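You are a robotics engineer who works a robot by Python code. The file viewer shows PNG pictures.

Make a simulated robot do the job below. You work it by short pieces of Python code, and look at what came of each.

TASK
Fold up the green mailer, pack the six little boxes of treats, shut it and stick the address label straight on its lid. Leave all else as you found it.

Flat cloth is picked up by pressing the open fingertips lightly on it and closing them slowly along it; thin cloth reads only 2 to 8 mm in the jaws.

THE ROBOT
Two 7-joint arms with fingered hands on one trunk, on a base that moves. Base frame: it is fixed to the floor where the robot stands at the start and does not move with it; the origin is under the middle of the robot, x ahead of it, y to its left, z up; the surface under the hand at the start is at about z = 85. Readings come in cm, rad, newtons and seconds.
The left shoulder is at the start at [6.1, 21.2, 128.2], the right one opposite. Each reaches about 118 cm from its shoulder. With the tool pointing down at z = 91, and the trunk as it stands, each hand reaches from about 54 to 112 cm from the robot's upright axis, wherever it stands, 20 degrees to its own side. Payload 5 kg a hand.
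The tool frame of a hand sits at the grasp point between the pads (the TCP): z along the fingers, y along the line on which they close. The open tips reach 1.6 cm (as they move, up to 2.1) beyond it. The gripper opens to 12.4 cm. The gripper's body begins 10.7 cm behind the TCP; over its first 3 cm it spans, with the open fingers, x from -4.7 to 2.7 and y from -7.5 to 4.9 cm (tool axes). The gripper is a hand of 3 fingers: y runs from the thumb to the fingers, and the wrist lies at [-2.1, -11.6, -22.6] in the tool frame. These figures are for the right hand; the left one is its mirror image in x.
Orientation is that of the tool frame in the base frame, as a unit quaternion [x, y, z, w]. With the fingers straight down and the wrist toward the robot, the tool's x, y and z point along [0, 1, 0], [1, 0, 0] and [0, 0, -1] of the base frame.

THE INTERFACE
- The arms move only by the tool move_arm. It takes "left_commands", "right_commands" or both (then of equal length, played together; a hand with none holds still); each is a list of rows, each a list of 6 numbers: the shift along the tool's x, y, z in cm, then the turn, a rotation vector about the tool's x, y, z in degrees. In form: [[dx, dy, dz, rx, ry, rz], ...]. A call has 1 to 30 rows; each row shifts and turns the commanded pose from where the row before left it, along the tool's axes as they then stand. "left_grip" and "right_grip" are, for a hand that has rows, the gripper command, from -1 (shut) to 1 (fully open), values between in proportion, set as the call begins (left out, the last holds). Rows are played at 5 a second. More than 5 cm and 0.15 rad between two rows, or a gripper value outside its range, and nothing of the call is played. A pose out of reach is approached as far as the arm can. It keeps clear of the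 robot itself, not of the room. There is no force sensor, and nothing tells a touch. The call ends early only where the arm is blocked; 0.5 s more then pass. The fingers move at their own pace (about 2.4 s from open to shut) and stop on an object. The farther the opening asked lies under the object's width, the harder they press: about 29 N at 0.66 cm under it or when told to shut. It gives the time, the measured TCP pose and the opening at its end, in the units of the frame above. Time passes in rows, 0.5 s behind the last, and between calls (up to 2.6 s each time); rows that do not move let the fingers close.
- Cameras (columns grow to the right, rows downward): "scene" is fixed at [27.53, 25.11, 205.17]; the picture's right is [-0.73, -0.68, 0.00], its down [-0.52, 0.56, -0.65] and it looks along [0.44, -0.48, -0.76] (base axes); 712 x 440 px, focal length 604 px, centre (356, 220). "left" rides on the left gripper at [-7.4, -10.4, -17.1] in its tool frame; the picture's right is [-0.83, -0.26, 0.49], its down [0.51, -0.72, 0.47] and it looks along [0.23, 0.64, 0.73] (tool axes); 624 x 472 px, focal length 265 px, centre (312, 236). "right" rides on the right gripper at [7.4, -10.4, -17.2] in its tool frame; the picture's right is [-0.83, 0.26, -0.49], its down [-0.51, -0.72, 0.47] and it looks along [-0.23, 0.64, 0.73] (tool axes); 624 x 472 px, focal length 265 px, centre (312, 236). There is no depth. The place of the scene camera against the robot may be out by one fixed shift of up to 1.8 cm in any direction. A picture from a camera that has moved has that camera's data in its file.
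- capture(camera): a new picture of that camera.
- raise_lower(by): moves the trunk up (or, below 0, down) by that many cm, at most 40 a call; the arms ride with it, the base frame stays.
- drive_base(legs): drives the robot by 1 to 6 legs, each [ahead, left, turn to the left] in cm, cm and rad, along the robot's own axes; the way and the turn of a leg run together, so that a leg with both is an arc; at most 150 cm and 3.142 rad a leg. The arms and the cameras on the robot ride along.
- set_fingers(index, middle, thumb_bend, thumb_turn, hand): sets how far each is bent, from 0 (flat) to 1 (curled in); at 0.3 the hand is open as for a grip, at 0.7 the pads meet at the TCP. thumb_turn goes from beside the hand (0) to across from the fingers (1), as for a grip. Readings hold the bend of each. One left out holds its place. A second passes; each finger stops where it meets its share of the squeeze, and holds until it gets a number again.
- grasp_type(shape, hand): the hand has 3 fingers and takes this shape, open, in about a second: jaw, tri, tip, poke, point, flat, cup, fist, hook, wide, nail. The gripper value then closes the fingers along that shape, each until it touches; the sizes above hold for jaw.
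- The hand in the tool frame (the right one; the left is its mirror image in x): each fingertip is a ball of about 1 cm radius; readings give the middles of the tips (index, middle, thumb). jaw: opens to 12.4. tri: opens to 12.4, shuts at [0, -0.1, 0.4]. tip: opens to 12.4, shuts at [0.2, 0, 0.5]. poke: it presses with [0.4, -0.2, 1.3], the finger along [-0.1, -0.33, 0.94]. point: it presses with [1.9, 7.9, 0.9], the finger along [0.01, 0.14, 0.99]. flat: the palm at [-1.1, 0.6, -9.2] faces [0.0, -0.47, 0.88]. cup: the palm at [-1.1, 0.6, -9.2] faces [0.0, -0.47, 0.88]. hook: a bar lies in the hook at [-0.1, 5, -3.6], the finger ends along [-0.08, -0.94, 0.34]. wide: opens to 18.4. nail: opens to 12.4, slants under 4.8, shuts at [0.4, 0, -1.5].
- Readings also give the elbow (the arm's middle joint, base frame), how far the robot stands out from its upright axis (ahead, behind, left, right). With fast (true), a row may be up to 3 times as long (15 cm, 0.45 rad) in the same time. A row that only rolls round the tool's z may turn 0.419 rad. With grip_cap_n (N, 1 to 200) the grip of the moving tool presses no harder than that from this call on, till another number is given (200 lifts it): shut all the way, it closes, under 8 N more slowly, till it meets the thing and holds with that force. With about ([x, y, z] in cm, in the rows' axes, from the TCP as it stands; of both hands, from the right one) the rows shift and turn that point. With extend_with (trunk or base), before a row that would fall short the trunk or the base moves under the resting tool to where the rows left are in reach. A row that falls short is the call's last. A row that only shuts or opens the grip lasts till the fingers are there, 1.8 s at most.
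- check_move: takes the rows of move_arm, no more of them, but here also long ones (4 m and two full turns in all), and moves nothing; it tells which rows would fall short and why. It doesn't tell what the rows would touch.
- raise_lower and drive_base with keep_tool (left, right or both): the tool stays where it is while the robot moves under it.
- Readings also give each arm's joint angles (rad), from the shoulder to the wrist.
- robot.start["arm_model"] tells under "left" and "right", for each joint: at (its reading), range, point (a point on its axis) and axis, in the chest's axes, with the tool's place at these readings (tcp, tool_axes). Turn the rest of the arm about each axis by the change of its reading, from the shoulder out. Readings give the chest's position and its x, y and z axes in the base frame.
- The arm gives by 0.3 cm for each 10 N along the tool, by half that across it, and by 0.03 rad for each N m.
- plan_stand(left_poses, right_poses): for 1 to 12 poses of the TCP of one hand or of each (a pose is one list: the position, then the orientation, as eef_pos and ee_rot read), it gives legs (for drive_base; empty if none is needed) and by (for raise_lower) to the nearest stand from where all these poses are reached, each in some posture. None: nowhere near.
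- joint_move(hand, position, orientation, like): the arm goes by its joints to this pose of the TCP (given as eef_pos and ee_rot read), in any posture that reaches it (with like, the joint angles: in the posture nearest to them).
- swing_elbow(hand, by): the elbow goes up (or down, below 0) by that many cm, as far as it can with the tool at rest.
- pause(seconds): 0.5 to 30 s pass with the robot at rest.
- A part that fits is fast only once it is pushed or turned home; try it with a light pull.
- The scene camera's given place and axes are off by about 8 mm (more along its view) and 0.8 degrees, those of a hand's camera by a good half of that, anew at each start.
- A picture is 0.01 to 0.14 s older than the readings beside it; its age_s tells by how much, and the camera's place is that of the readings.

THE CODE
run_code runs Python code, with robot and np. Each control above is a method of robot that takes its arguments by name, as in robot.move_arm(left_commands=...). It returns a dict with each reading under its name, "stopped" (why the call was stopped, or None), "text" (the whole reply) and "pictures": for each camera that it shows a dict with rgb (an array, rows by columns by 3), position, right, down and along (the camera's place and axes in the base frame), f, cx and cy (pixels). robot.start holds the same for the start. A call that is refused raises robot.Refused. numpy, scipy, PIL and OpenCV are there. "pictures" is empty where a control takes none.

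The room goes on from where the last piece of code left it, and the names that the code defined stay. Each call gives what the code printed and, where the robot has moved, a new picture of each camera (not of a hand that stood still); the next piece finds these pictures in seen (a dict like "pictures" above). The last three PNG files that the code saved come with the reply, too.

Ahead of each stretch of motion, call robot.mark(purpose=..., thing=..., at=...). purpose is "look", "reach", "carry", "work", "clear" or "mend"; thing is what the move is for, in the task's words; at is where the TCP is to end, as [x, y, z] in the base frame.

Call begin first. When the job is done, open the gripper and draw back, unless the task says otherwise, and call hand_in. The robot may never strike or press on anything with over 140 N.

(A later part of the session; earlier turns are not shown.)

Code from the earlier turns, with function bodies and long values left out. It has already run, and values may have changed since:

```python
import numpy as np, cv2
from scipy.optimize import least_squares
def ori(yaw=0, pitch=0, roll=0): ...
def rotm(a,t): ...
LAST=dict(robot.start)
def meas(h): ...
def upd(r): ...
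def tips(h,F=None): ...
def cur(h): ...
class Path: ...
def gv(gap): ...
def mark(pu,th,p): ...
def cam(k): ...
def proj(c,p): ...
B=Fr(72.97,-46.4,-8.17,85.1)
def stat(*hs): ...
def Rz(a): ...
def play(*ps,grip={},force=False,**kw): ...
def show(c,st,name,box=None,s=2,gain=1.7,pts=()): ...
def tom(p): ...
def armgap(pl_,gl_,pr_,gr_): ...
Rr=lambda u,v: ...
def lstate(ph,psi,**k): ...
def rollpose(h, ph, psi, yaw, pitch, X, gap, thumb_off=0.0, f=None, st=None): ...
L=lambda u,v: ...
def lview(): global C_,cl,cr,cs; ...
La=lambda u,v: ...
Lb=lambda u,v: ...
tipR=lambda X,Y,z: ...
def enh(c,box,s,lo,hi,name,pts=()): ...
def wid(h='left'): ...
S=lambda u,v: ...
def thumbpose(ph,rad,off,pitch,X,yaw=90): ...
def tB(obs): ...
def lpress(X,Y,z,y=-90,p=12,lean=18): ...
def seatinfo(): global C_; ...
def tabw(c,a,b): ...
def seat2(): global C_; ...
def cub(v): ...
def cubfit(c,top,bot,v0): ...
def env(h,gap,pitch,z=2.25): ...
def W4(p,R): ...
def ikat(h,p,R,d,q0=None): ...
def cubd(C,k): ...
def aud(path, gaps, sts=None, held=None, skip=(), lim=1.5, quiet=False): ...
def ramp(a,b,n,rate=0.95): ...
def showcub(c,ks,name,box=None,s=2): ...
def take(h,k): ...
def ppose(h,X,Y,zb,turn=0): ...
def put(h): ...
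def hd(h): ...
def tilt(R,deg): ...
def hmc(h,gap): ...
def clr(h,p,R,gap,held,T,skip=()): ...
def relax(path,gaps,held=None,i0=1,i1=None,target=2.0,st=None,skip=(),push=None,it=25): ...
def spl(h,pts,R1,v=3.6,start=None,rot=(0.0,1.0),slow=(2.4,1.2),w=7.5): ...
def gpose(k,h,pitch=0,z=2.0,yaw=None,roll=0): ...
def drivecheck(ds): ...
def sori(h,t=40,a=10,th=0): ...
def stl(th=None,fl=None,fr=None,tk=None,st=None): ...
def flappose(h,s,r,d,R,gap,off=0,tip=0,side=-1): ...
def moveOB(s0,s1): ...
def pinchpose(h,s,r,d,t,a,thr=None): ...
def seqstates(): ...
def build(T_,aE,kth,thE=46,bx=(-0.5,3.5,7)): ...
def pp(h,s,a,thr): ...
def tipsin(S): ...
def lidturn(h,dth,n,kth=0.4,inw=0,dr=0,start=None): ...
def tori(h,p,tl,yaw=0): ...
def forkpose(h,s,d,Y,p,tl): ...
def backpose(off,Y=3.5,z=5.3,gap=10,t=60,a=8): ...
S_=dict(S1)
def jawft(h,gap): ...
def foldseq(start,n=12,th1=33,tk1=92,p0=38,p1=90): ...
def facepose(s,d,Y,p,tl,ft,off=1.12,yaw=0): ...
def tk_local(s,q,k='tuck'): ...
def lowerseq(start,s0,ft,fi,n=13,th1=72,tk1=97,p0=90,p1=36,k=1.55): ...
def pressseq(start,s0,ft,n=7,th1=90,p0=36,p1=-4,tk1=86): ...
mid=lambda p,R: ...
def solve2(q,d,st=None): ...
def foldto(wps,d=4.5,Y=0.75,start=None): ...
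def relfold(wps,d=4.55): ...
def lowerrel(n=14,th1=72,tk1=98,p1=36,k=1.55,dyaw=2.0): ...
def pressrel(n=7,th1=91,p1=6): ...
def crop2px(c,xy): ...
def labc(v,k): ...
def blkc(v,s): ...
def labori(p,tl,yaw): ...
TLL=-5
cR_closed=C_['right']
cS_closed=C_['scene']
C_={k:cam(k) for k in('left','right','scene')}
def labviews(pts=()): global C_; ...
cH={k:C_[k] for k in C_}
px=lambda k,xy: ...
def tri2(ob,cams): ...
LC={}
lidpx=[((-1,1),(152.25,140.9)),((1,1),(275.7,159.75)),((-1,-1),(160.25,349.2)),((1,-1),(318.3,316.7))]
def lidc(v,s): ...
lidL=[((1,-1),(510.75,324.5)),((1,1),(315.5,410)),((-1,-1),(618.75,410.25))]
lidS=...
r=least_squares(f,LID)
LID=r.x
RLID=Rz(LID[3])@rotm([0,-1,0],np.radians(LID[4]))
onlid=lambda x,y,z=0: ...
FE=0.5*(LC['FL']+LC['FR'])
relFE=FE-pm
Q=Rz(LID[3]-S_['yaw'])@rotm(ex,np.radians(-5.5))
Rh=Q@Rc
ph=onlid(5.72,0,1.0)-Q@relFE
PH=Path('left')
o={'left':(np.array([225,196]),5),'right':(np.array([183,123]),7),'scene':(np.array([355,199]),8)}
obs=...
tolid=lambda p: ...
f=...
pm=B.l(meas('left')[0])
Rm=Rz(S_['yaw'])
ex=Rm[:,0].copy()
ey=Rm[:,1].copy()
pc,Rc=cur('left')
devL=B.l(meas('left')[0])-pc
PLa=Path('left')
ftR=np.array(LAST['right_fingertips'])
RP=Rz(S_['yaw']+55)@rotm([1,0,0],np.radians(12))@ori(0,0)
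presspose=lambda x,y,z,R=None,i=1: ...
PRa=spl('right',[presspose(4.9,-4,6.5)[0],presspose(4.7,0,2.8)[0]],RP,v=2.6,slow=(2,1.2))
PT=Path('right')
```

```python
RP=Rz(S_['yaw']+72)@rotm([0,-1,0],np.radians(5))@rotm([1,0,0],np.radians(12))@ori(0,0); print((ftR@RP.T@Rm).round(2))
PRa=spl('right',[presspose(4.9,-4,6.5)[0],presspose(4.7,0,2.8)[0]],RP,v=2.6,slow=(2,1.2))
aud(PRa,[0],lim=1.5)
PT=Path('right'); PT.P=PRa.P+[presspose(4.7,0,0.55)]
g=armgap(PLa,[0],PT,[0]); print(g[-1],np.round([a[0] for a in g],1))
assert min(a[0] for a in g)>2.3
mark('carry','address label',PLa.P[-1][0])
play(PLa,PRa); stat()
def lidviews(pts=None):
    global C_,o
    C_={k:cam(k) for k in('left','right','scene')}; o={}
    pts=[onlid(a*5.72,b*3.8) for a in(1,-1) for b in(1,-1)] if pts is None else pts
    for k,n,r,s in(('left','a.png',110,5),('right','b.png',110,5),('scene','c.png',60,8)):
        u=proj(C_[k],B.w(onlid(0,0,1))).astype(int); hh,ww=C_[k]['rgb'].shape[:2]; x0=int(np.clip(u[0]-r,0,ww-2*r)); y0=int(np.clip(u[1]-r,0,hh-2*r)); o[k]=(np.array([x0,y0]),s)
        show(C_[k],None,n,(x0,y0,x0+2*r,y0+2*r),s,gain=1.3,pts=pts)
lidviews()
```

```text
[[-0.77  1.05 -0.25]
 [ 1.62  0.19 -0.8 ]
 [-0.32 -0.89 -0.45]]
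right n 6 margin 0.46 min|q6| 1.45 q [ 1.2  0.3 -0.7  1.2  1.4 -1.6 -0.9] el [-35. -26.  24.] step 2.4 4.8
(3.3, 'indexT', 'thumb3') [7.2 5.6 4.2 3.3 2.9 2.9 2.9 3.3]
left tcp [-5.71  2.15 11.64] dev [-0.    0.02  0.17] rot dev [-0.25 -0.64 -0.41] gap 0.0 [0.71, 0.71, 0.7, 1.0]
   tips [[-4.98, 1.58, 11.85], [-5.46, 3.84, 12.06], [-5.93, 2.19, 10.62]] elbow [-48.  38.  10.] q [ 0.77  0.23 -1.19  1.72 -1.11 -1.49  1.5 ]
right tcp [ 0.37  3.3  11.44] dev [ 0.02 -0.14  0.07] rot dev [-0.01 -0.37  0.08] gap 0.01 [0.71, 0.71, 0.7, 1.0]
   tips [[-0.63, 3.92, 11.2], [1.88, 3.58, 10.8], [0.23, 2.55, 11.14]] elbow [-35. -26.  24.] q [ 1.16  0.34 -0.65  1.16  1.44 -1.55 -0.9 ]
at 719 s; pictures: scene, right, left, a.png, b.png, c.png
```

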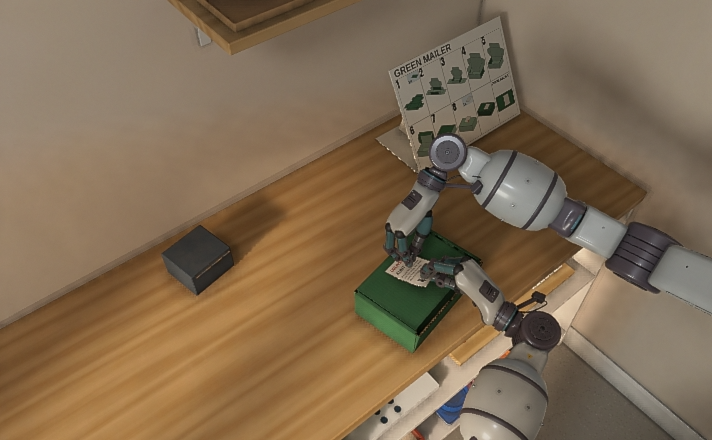

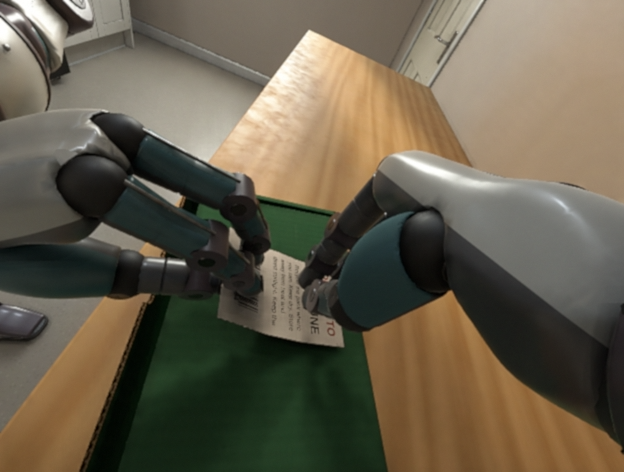

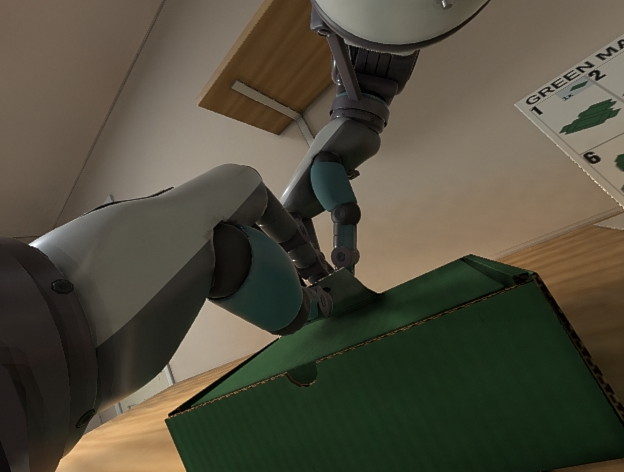

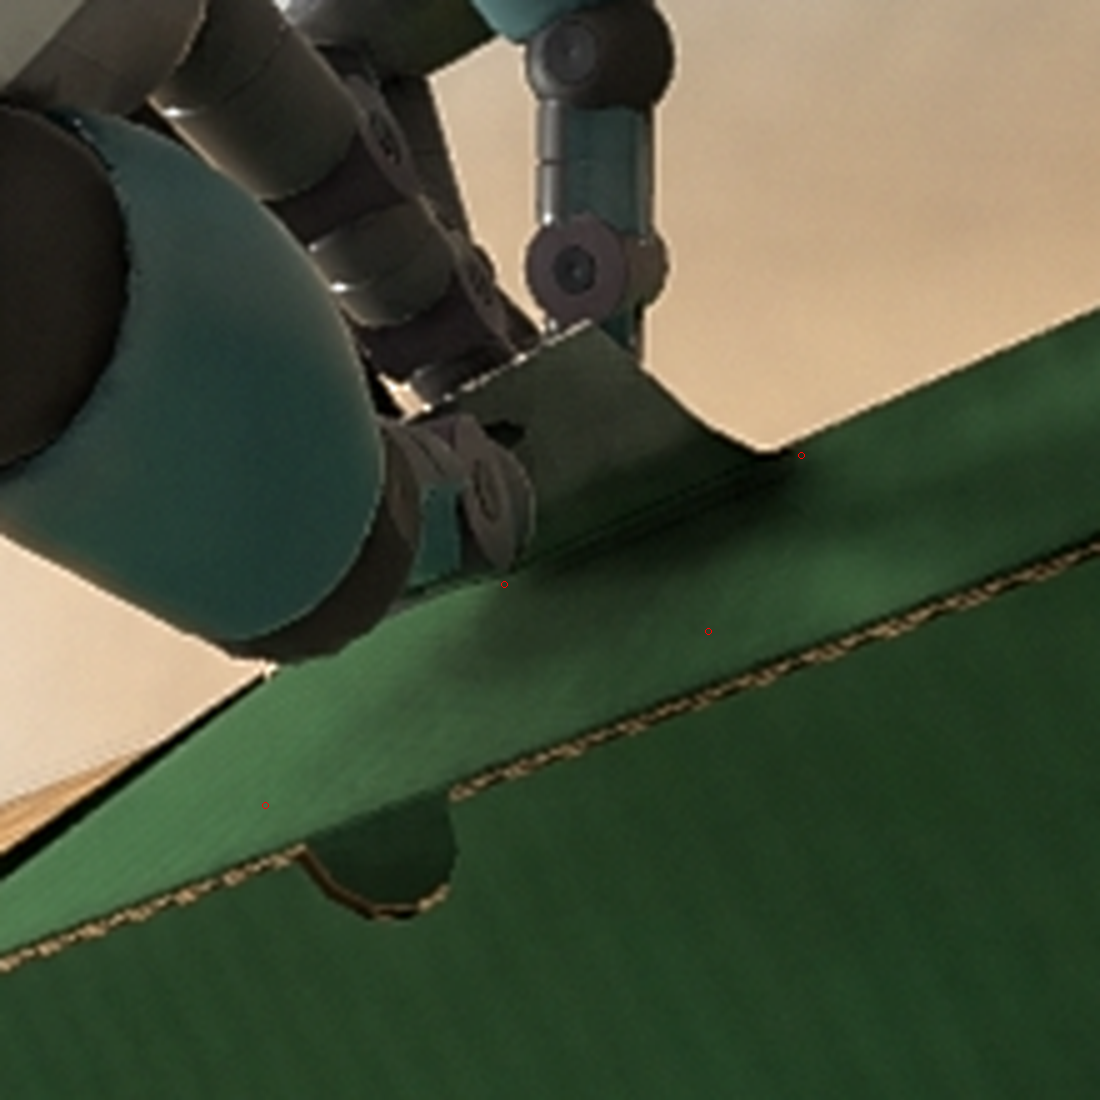

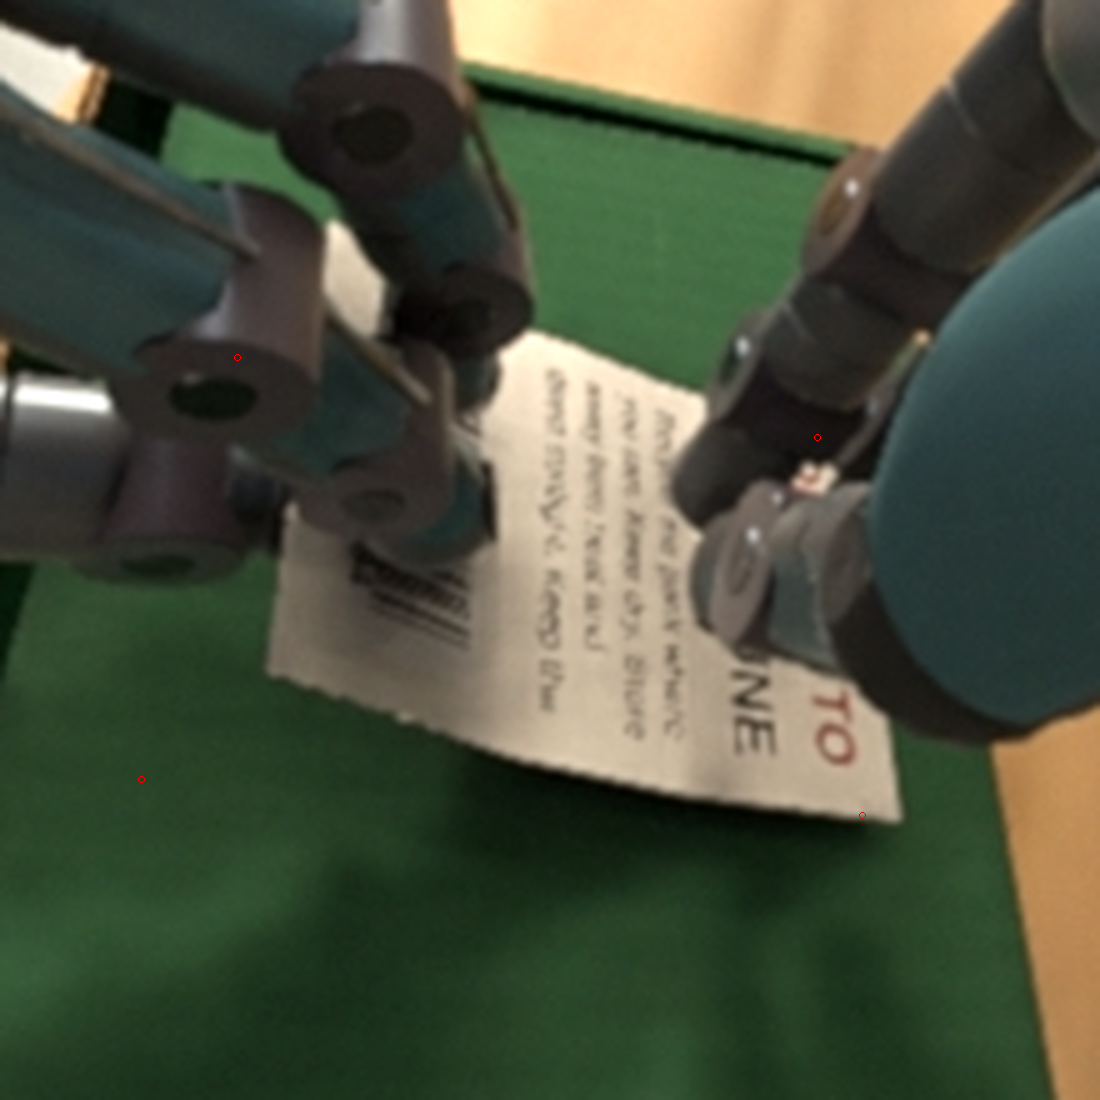

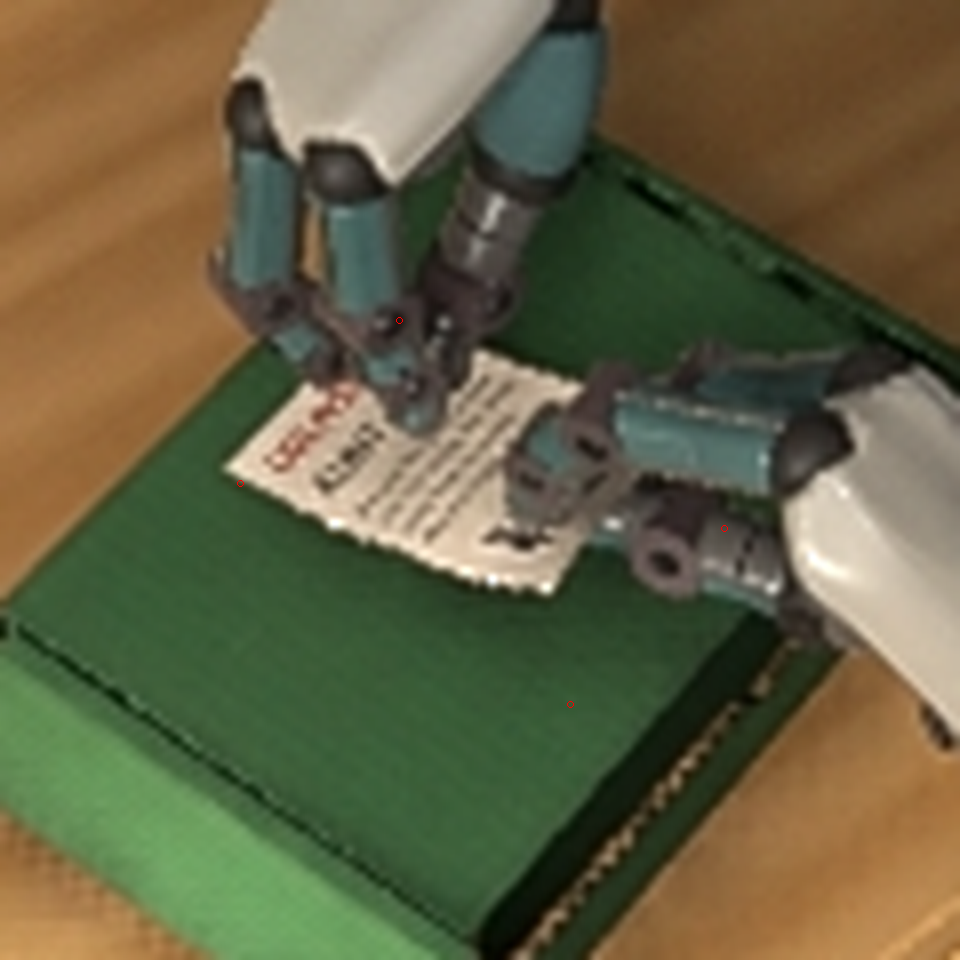

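```python
def onplane(c,u,z=0.05):
    r=least_squares(lambda v:proj(c,B.w(onlid(v[0],v[1],z)))-u,[0,0]); return r.x
print('FR right',onplane(C_['right'],px('right',(902,822))).round(2),'FL scene',onplane(C_['scene'],px('scene',(223,468))).round(2))
print('far edge pt right',onplane(C_['right'],px('right',(887,715))).round(2),'scene',onplane(C_['scene'],px('scene',(307,385))).round(2))
print('hinge edge right',[onplane(C_['right'],np.array(u),0).round(2) for u in [px('right',(994,750)),px('right',(1056,1098))]])
for n,ob in {'NR':[('left',(591,320)),('right',(268,671))],'NL':[('right',(330,221)),('scene',(553,594))]}.items():
    p,f=tri2([(k,px(k,xy)) for k,xy in ob],C_); print(n,tolid(p).round(2),f.round(1))
print(tolid(tips('right')).round(2))
```

```text
FR right [ 6.42 -3.89] FL scene [6.42 3.73]
far edge pt right [ 6.41 -2.03] scene [ 6.35 -0.16]
hinge edge right [array([ 8.51, -2.51]), array([ 8.46, -7.94])]
NR [-4.28 -3.89  4.39] [ 0.3 -0.  -0.  -0.2]
NL [-4.52  3.74  4.22] [-0.   0.  -0.1 -0.1]
[[ 2.23  0.48  3.46]
 [ 4.61 -0.36  3.03]
 [ 2.79 -1.04  3.39]]
at 719 s; pictures: none, as the robot has not moved
```

```python
pl=Path('left'); pl.by(-0.45*ex+0.05*ey+[0,0,-0.1],n=1)
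pr=Path('right'); pr.to(*presspose(4.75,0.1,2.0),n=1).to(*presspose(4.8,0.15,1.25),n=1).to(*presspose(4.8,0.15,0.55),n=2)
mark('work','address label',pr.P[-1][0])
play(pl,pr); stat(); print(tolid(tips('right')).round(2),LAST['right_fingertips'])
lidviews()
```

```text
left tcp [-6.19  2.28 11.35] dev [-0.02  0.2  -0.02] rot dev [-0.33 -0.47 -0.35] gap 0.0 [0.71, 0.71, 0.7, 1.0]
   tips [[-5.45, 1.72, 11.55], [-5.93, 3.97, 11.77], [-6.45, 2.31, 10.13]] elbow [-48.  37.   9.] q [ 0.76  0.23 -1.19  1.72 -1.12 -1.49  1.5 ]
right tcp [0.45 3.63 9.57] dev [0.01 0.02 0.45] rot dev [-0.12 -0.6   0.08] gap 0.01 [0.71, 0.72, 0.7, 1.0]
   tips [[-0.55, 4.25, 9.33], [2.01, 3.76, 9.08], [0.31, 2.88, 9.27]] elbow [-35. -25.  23.] q [ 1.14  0.33 -0.65  1.14  1.43 -1.53 -0.93]
[[ 2.36  0.79  1.58]
 [ 4.76 -0.22  1.31]
 [ 2.92 -0.73  1.52]] [[0.98, 0.49, 0.49], [-1.61, 0.25, 0.2], [0.01, -0.78, 0.24]]
at 720 s; pictures: scene, right, left, a.png, b.png, c.png
```

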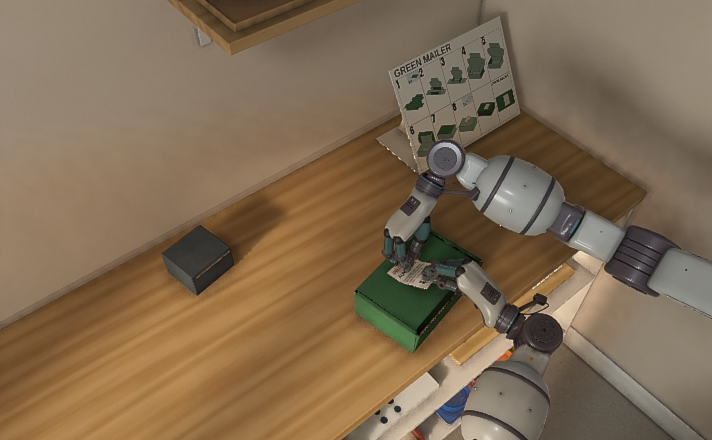

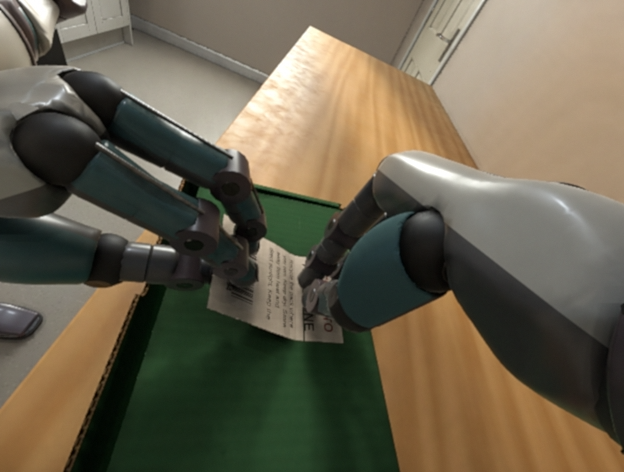

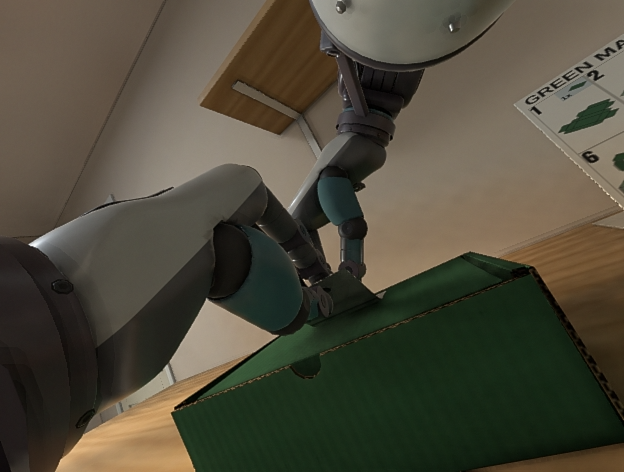

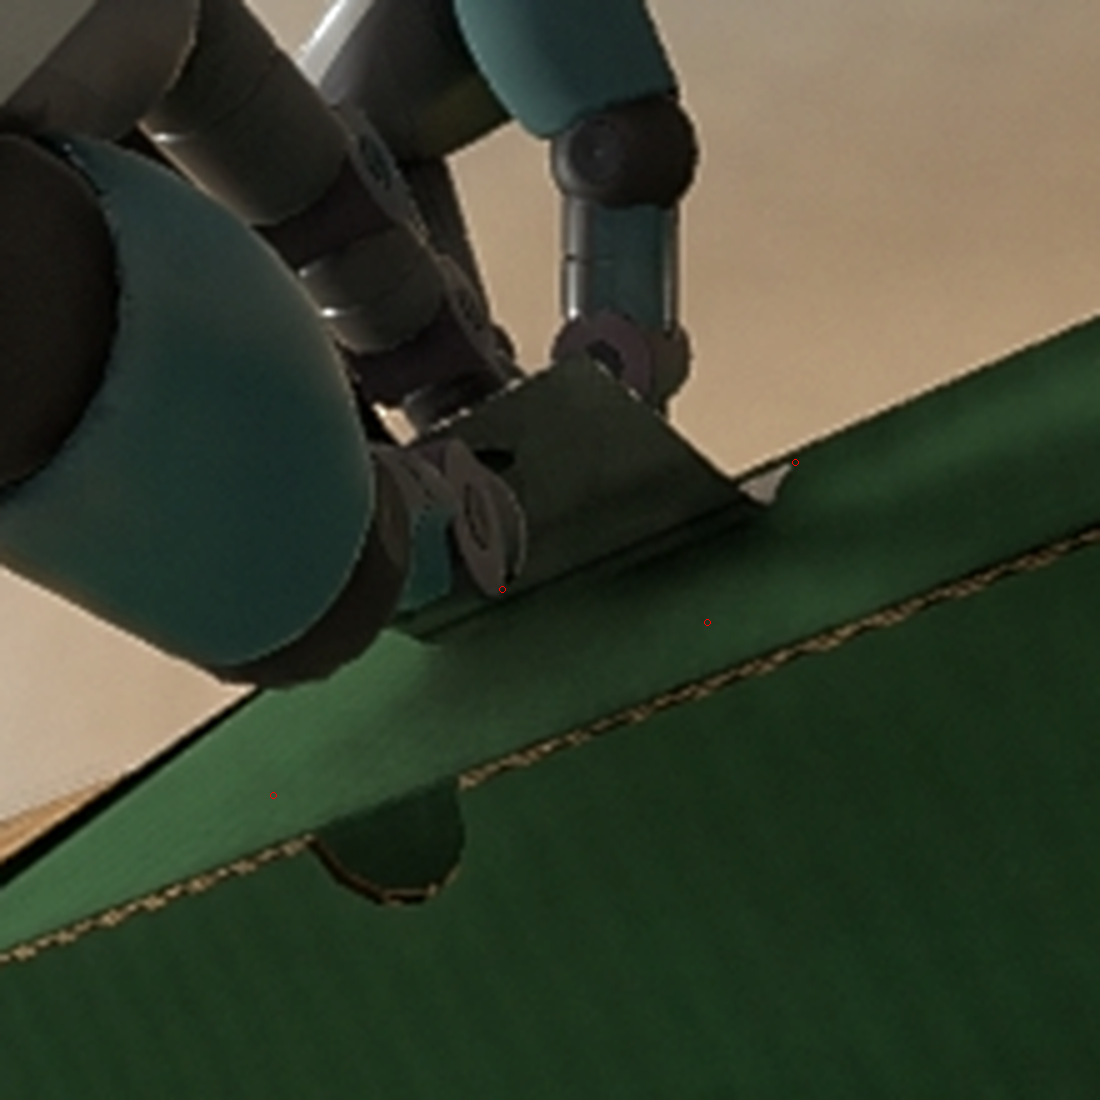

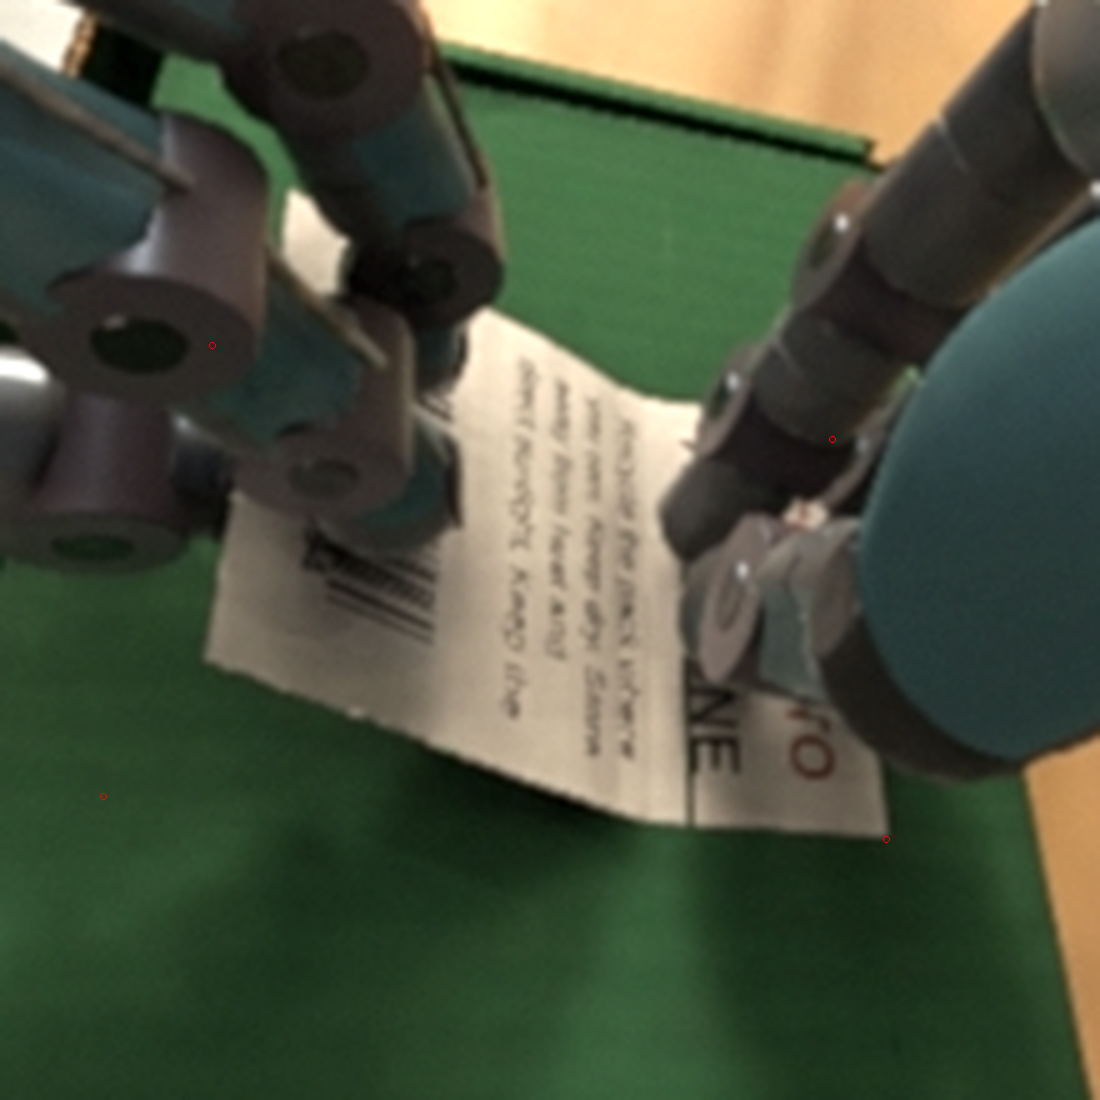

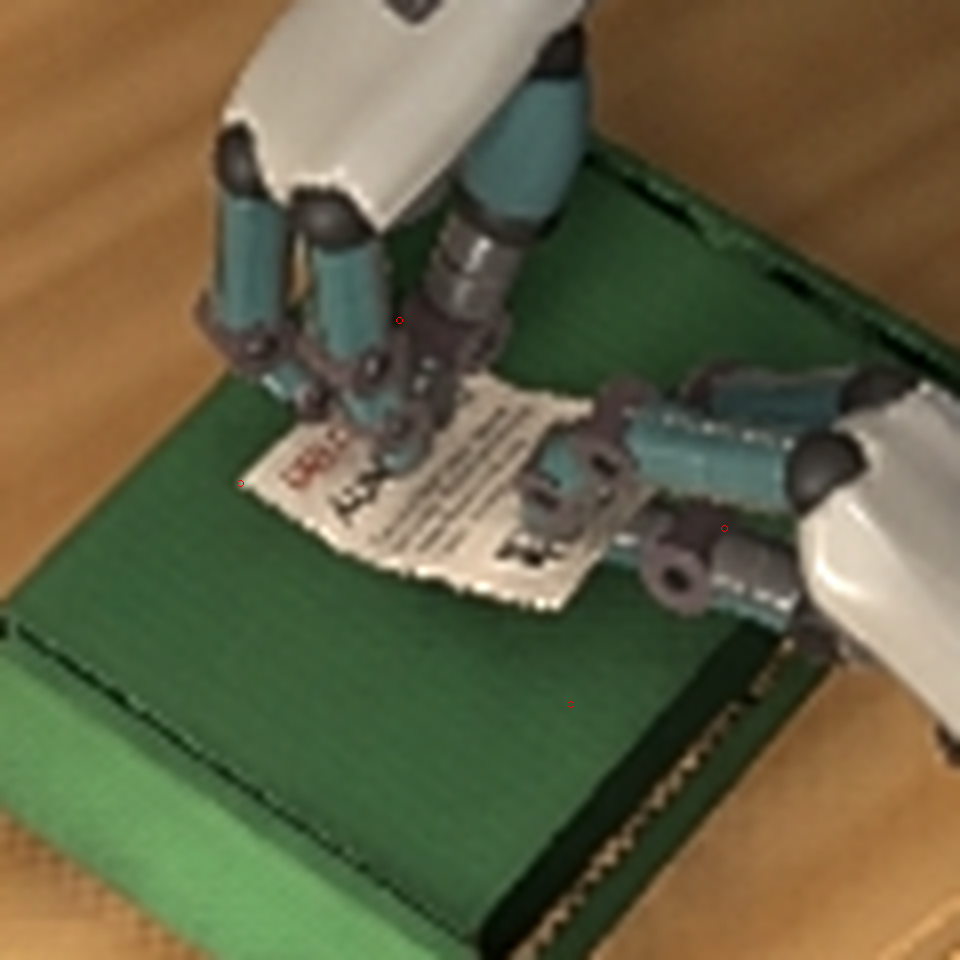

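```python
pc,Rc=cur('left')
pl=Path('left'); pl.by([0,0,0.35],n=1).wait(1).by(-1.2*ex+[0,0,0.1],n=1).by(-1.8*ex+[0,0,0.2],n=1).by(-2.4*ex+[0,0,0.4],n=1)
Rrest=labori(42,TLL,S_['yaw'])
p2=spl('left',[pl.P[-1][0]-3*ex+[0,2.0,2.0],np.array([-17,14,18.5]),np.array([-17,22,22])],Rrest,start=pl.P[-1],slow=(2.6,1.4))
pl.P+=p2.P[1:]
aud(pl,[0,0.9,1.8],lim=1.5)
print(np.round([g[0] for g in armgap(pl,[0,0.9,1.8],Path('right').wait(1),[0])],1))
Pa=Path('left'); Pa.P=pl.P[:6]
mark('clear','address label',pl.P[-1][0])
play(Pa,grip={'left':gv(1.9)}); stat()
lidviews()
```

```text
0    lid/thumb2 1.3 tuck/thumb2 1.3 front/thumb2 1.3
  1    lid/thumb2 1.4 tuck/thumb2 1.4
  2    lid/thumbT 1.1 tuck/thumb2 1.2 front/thumb2 1.4
  3    lid/thumbT 1.2 tuck/thumb3 1.3 front/thumb2 1.4
  4    lid/thumbT 1.4 tuck/thumbT 1.5
  11  m0.17  
  12  m0.13  
  13  m0.11  
left n 13 margin 0.11 min|q6| 1.49 q [ 0.7  0.6 -0.9  2.4 -0.6 -1.6  1.1] el [-54.  56.  14.] step 3.6 3.2
[ 3.7  3.7  3.6  4.7  6.3  7.4  6.9  8.  10.5 13.6 16.2 17.9 19.4 20.5]
left tcp [-11.61   1.32  12.48] dev [-0.15  0.33  0.06] rot dev [-0.3  -0.54 -0.53] gap 2.09 [0.64, 0.64, 0.62, 1.0]
   tips [[-10.12, 1.03, 13.87], [-10.77, 3.29, 13.83], [-12.42, 0.99, 10.34]] elbow [-51.  38.   8.] q [ 0.72  0.23 -1.22  1.83 -1.17 -1.55  1.44]
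right tcp [0.67 3.66 9.58] dev [0.23 0.05 0.46] rot dev [-0.01 -0.37  0.08] gap 0.01 [0.71, 0.72, 0.71, 1.0]
   tips [[-0.24, 4.48, 9.33], [2.13, 3.79, 9.15], [0.55, 3.01, 9.32]] elbow [-35. -25.  23.] q [ 1.15  0.33 -0.65  1.13  1.43 -1.54 -0.93]
at 721 s; pictures: scene, left, a.png, b.png, c.png
```

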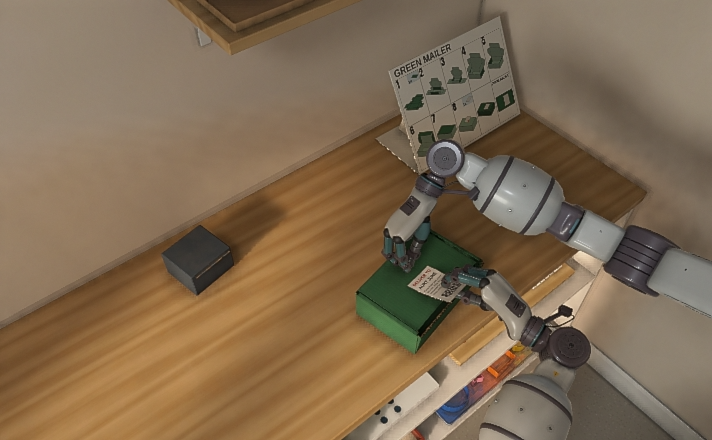

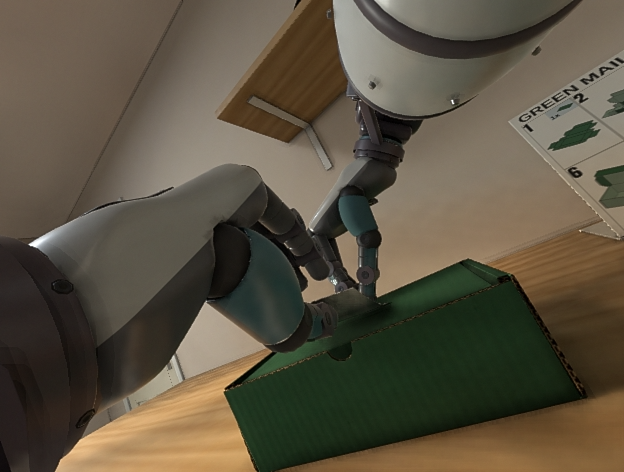

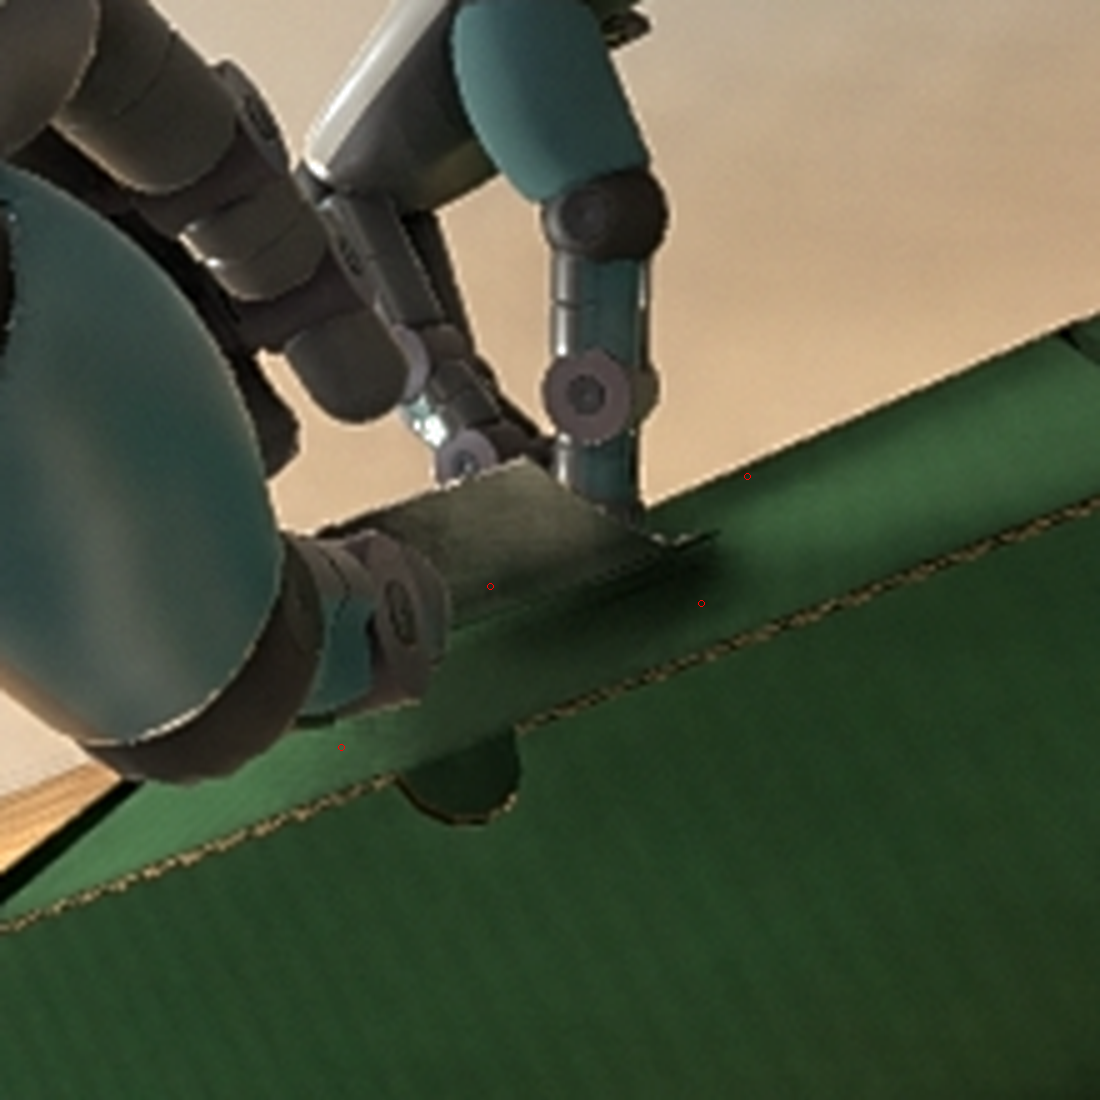

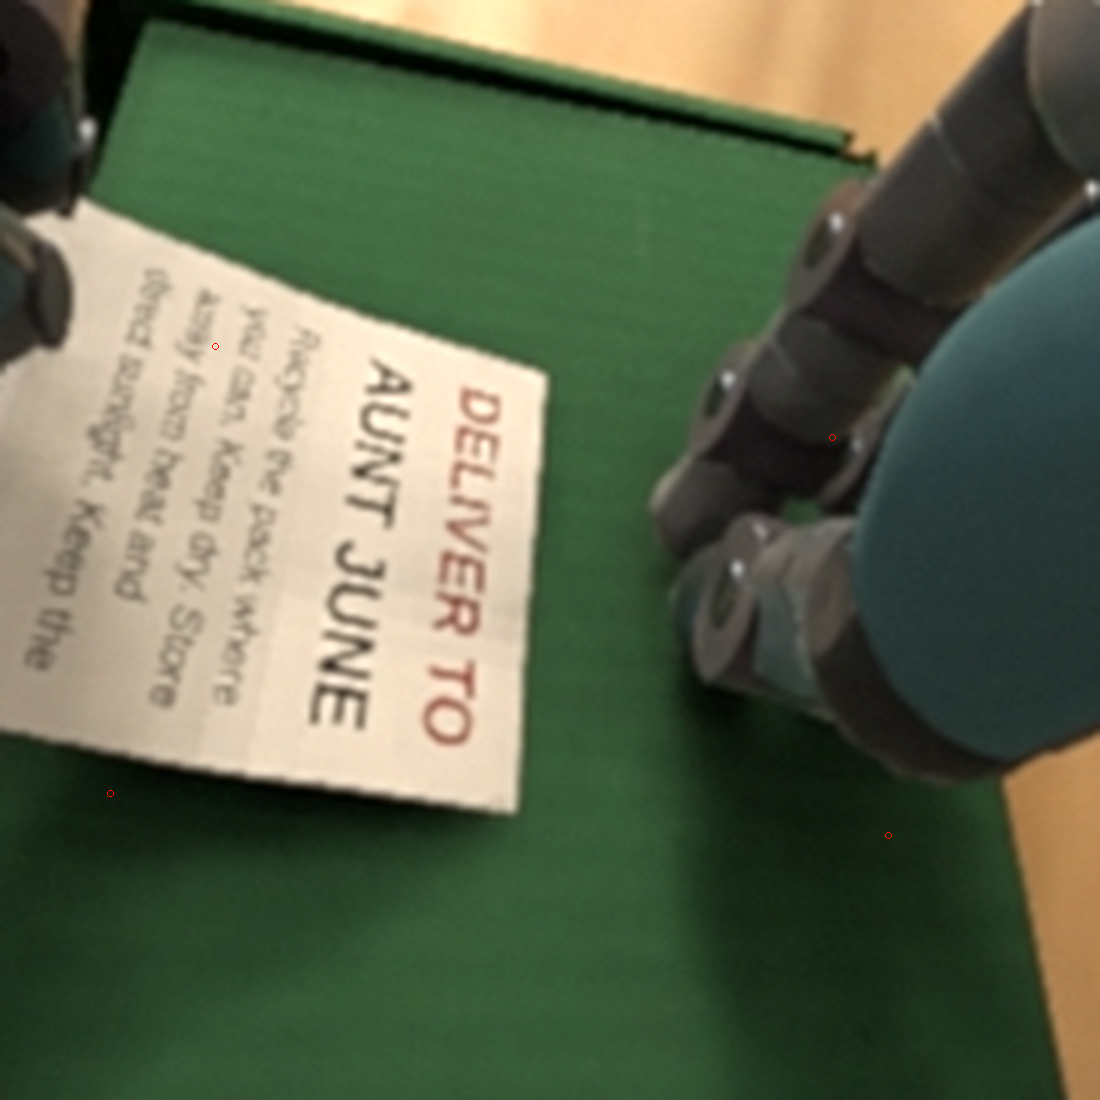

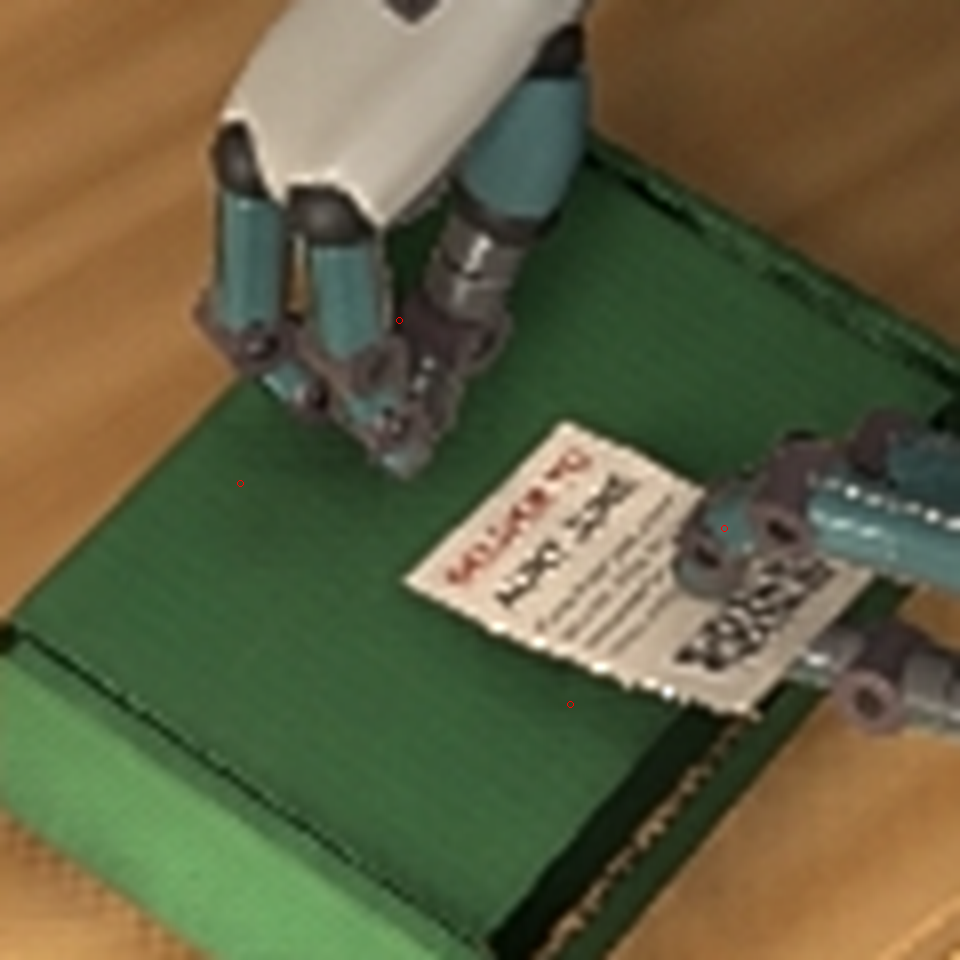

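```python
cM=dict(C_)
for n,ob in {'FR':[('left',(720,533)),('right',(517,812)),('scene',(567,419))],'FL':[('right',(548,374)),('scene',(402,581))]}.items():
    p,f=tri2([(k,px(k,xy)) for k,xy in ob],C_); LC[n]=p; print(n,tolid(p).round(2),f.round(1))
e=tolid(LC['FL'])-tolid(LC['FR']); print('yaw',np.degrees(np.arctan2(-e[0],e[1])))
print('left tips',tolid(tips('left')).round(2),LAST['left_fingertips'])
enh(C_['left'],(285,255,400,350),9,0,170,'a.png')
enh(C_['right'],(100,160,330,370),5,0,220,'b.png')
enh(C_['scene'],(400,255,480,315),12,0,220,'c.png')
```

```text
FR [-0.24 -3.74  0.04] [ 0.8 -0.5  0.  -0.4 -0.2  1.1]
FL [-0.06  3.86  0.56] [ 0.2 -0.   0.4  0.3]
yaw -1.3526897154788335
left tips [[-7.61 -0.43  6.25]
 [-7.79  1.91  6.21]
 [-9.92 -0.01  2.74]] [[-0.77, 1.84, 0.51], [1.58, 1.92, 0.48], [0.02, -2.3, 0.29]]
at 721 s; pictures: a.png, b.png, c.png
```

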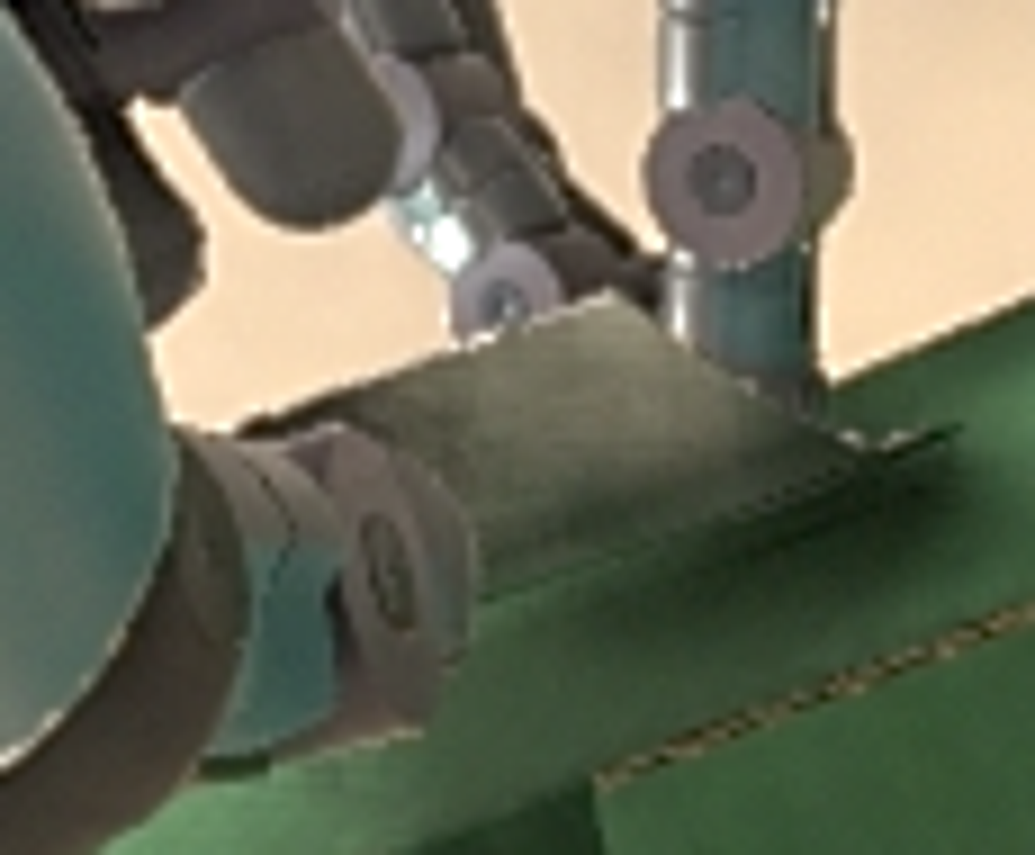

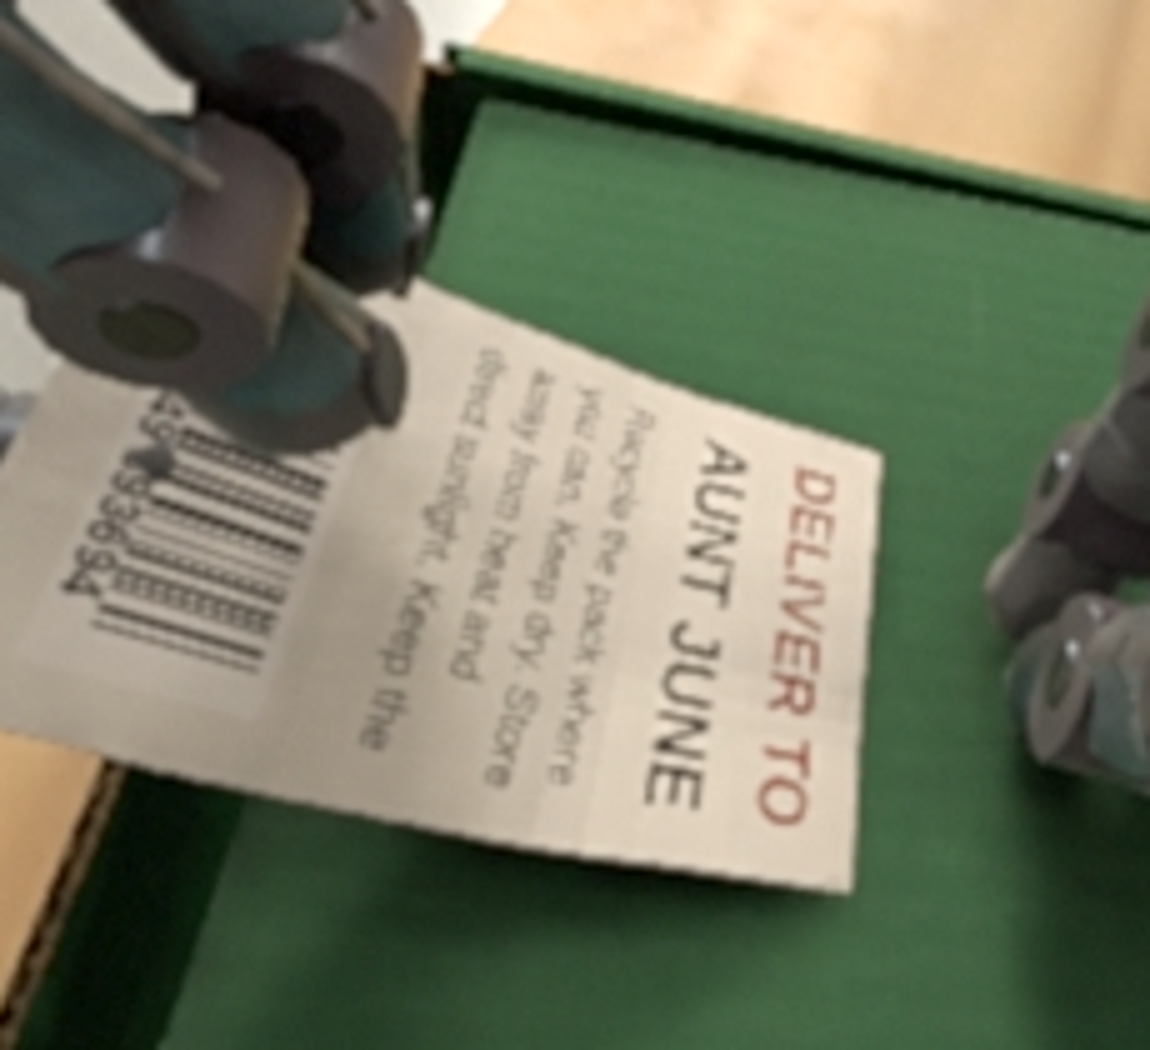

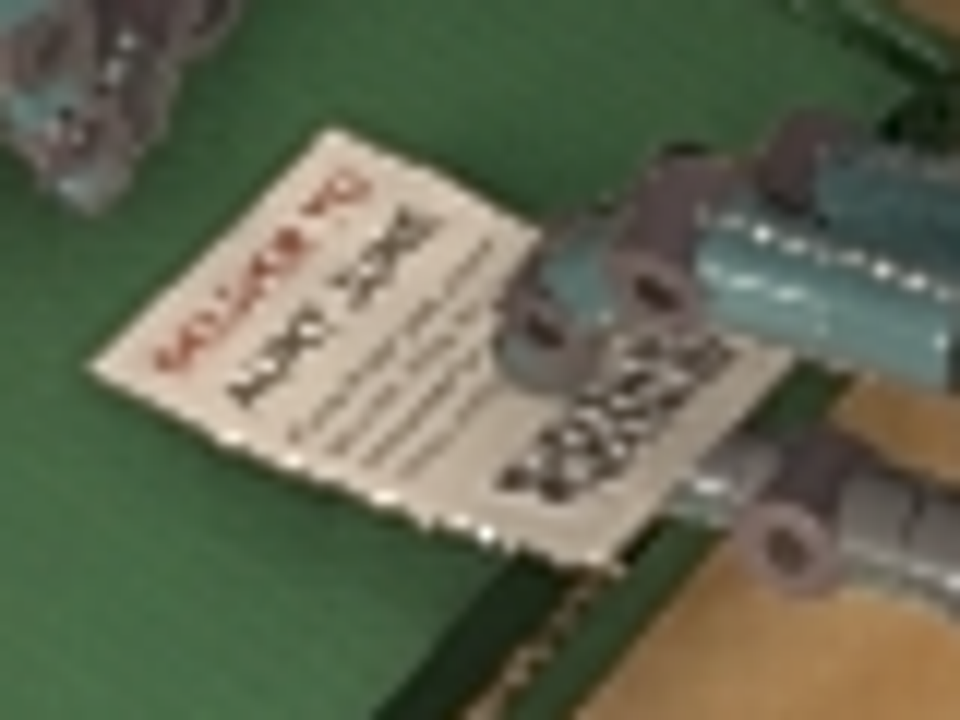

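```python
RQ=Rz(S_['yaw']+80)@rotm([0,-1,0],np.radians(3))@ori(0,0)
fpt=np.array([1.89,7.76,-0.09])
pointpose=lambda x,y,z,R=None:(onlid(x,y,z)-(RQ if R is None else R)@fpt,RQ if R is None else R)
pc,Rc=cur('right'); pe,_=pointpose(4.8,0,4.2)
pr=spl('right',[pc+[0,0,1.8],0.5*(pc+pe)+[0,0,1.6],pe],RQ,v=2.6,rot=(0.15,1),slow=(1.5,1.3))
aud(pr,[0],lim=1.5)
pl=Path('left'); pl.wait(2).by(1.5*ex,n=1).by(3.2*ex+[0,0,-0.2],n=2).by(1.0*ex+[0,0,-0.2],n=1)
aud(pl,[2.1],lim=1.5)
print(np.round([g[0] for g in armgap(pl,[2.1],pr,[0])],1),np.round(armgap(Path('left',pl.P[-1]).wait(1),[2.1],Path('right',pr.P[-1]).wait(1),[(13.5,0,0)])[-1][0],1))
mark('mend','address label',pl.P[-1][0])
play(pl,pr)
upd(robot.grasp_type(shape='point',hand='right')); stat(); print(LAST['right_fingertips'])
lidviews()
```

```text
0    lid/middleT -0.4
  1    lid/middleT 1.3
right n 5 margin 0.45 min|q6| 1.54 q [ 1.2  0.4 -0.6  1.1  1.4 -1.5 -1.2] el [-35. -29.  26.] step 2.4 4.6
  5    lid/thumbT 1.5
  6    lid/thumbT 1.2 tuck/thumb2 1.5
left n 6 margin 0.45 min|q6| 1.49 q [ 0.8  0.2 -1.2  1.7 -1.1 -1.5  1.5] el [-48.  37.  10.] step 1.6 0.0
[7.4 8.  9.  8.1 7.4 6.7 5.9] 5.3
left tcp [-6.03  2.34 12.15] dev [-0.16  0.19  0.13] rot dev [-0.27 -0.15 -0.09] gap 1.9 [0.64, 0.64, 0.63, 1.0]
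   tips [[-4.51, 2.04, 13.57], [-5.2, 4.31, 13.5], [-6.78, 1.99, 10.21]] elbow [-48.  37.  10.] q [ 0.77  0.23 -1.18  1.73 -1.11 -1.49  1.49]
right tcp [ 4.16 -3.65 11.52] dev [0.07 0.07 0.04] rot dev [-0.   -0.17 -0.05] gap 0.01 [0.28, 0.97, 1.0, 0.69]
   tips [[2.02, 4.09, 12.0], [5.51, -4.87, 17.78], [1.76, 0.12, 14.92]] elbow [-35. -29.  26.] q [ 1.19  0.41 -0.66  1.13  1.42 -1.54 -1.18]
[[1.92, 7.81, -0.08], [-1.33, -0.93, -6.31], [2.28, 4.01, -3.2]]
at 725 s; pictures: scene, right, left, a.png, b.png, c.png
```

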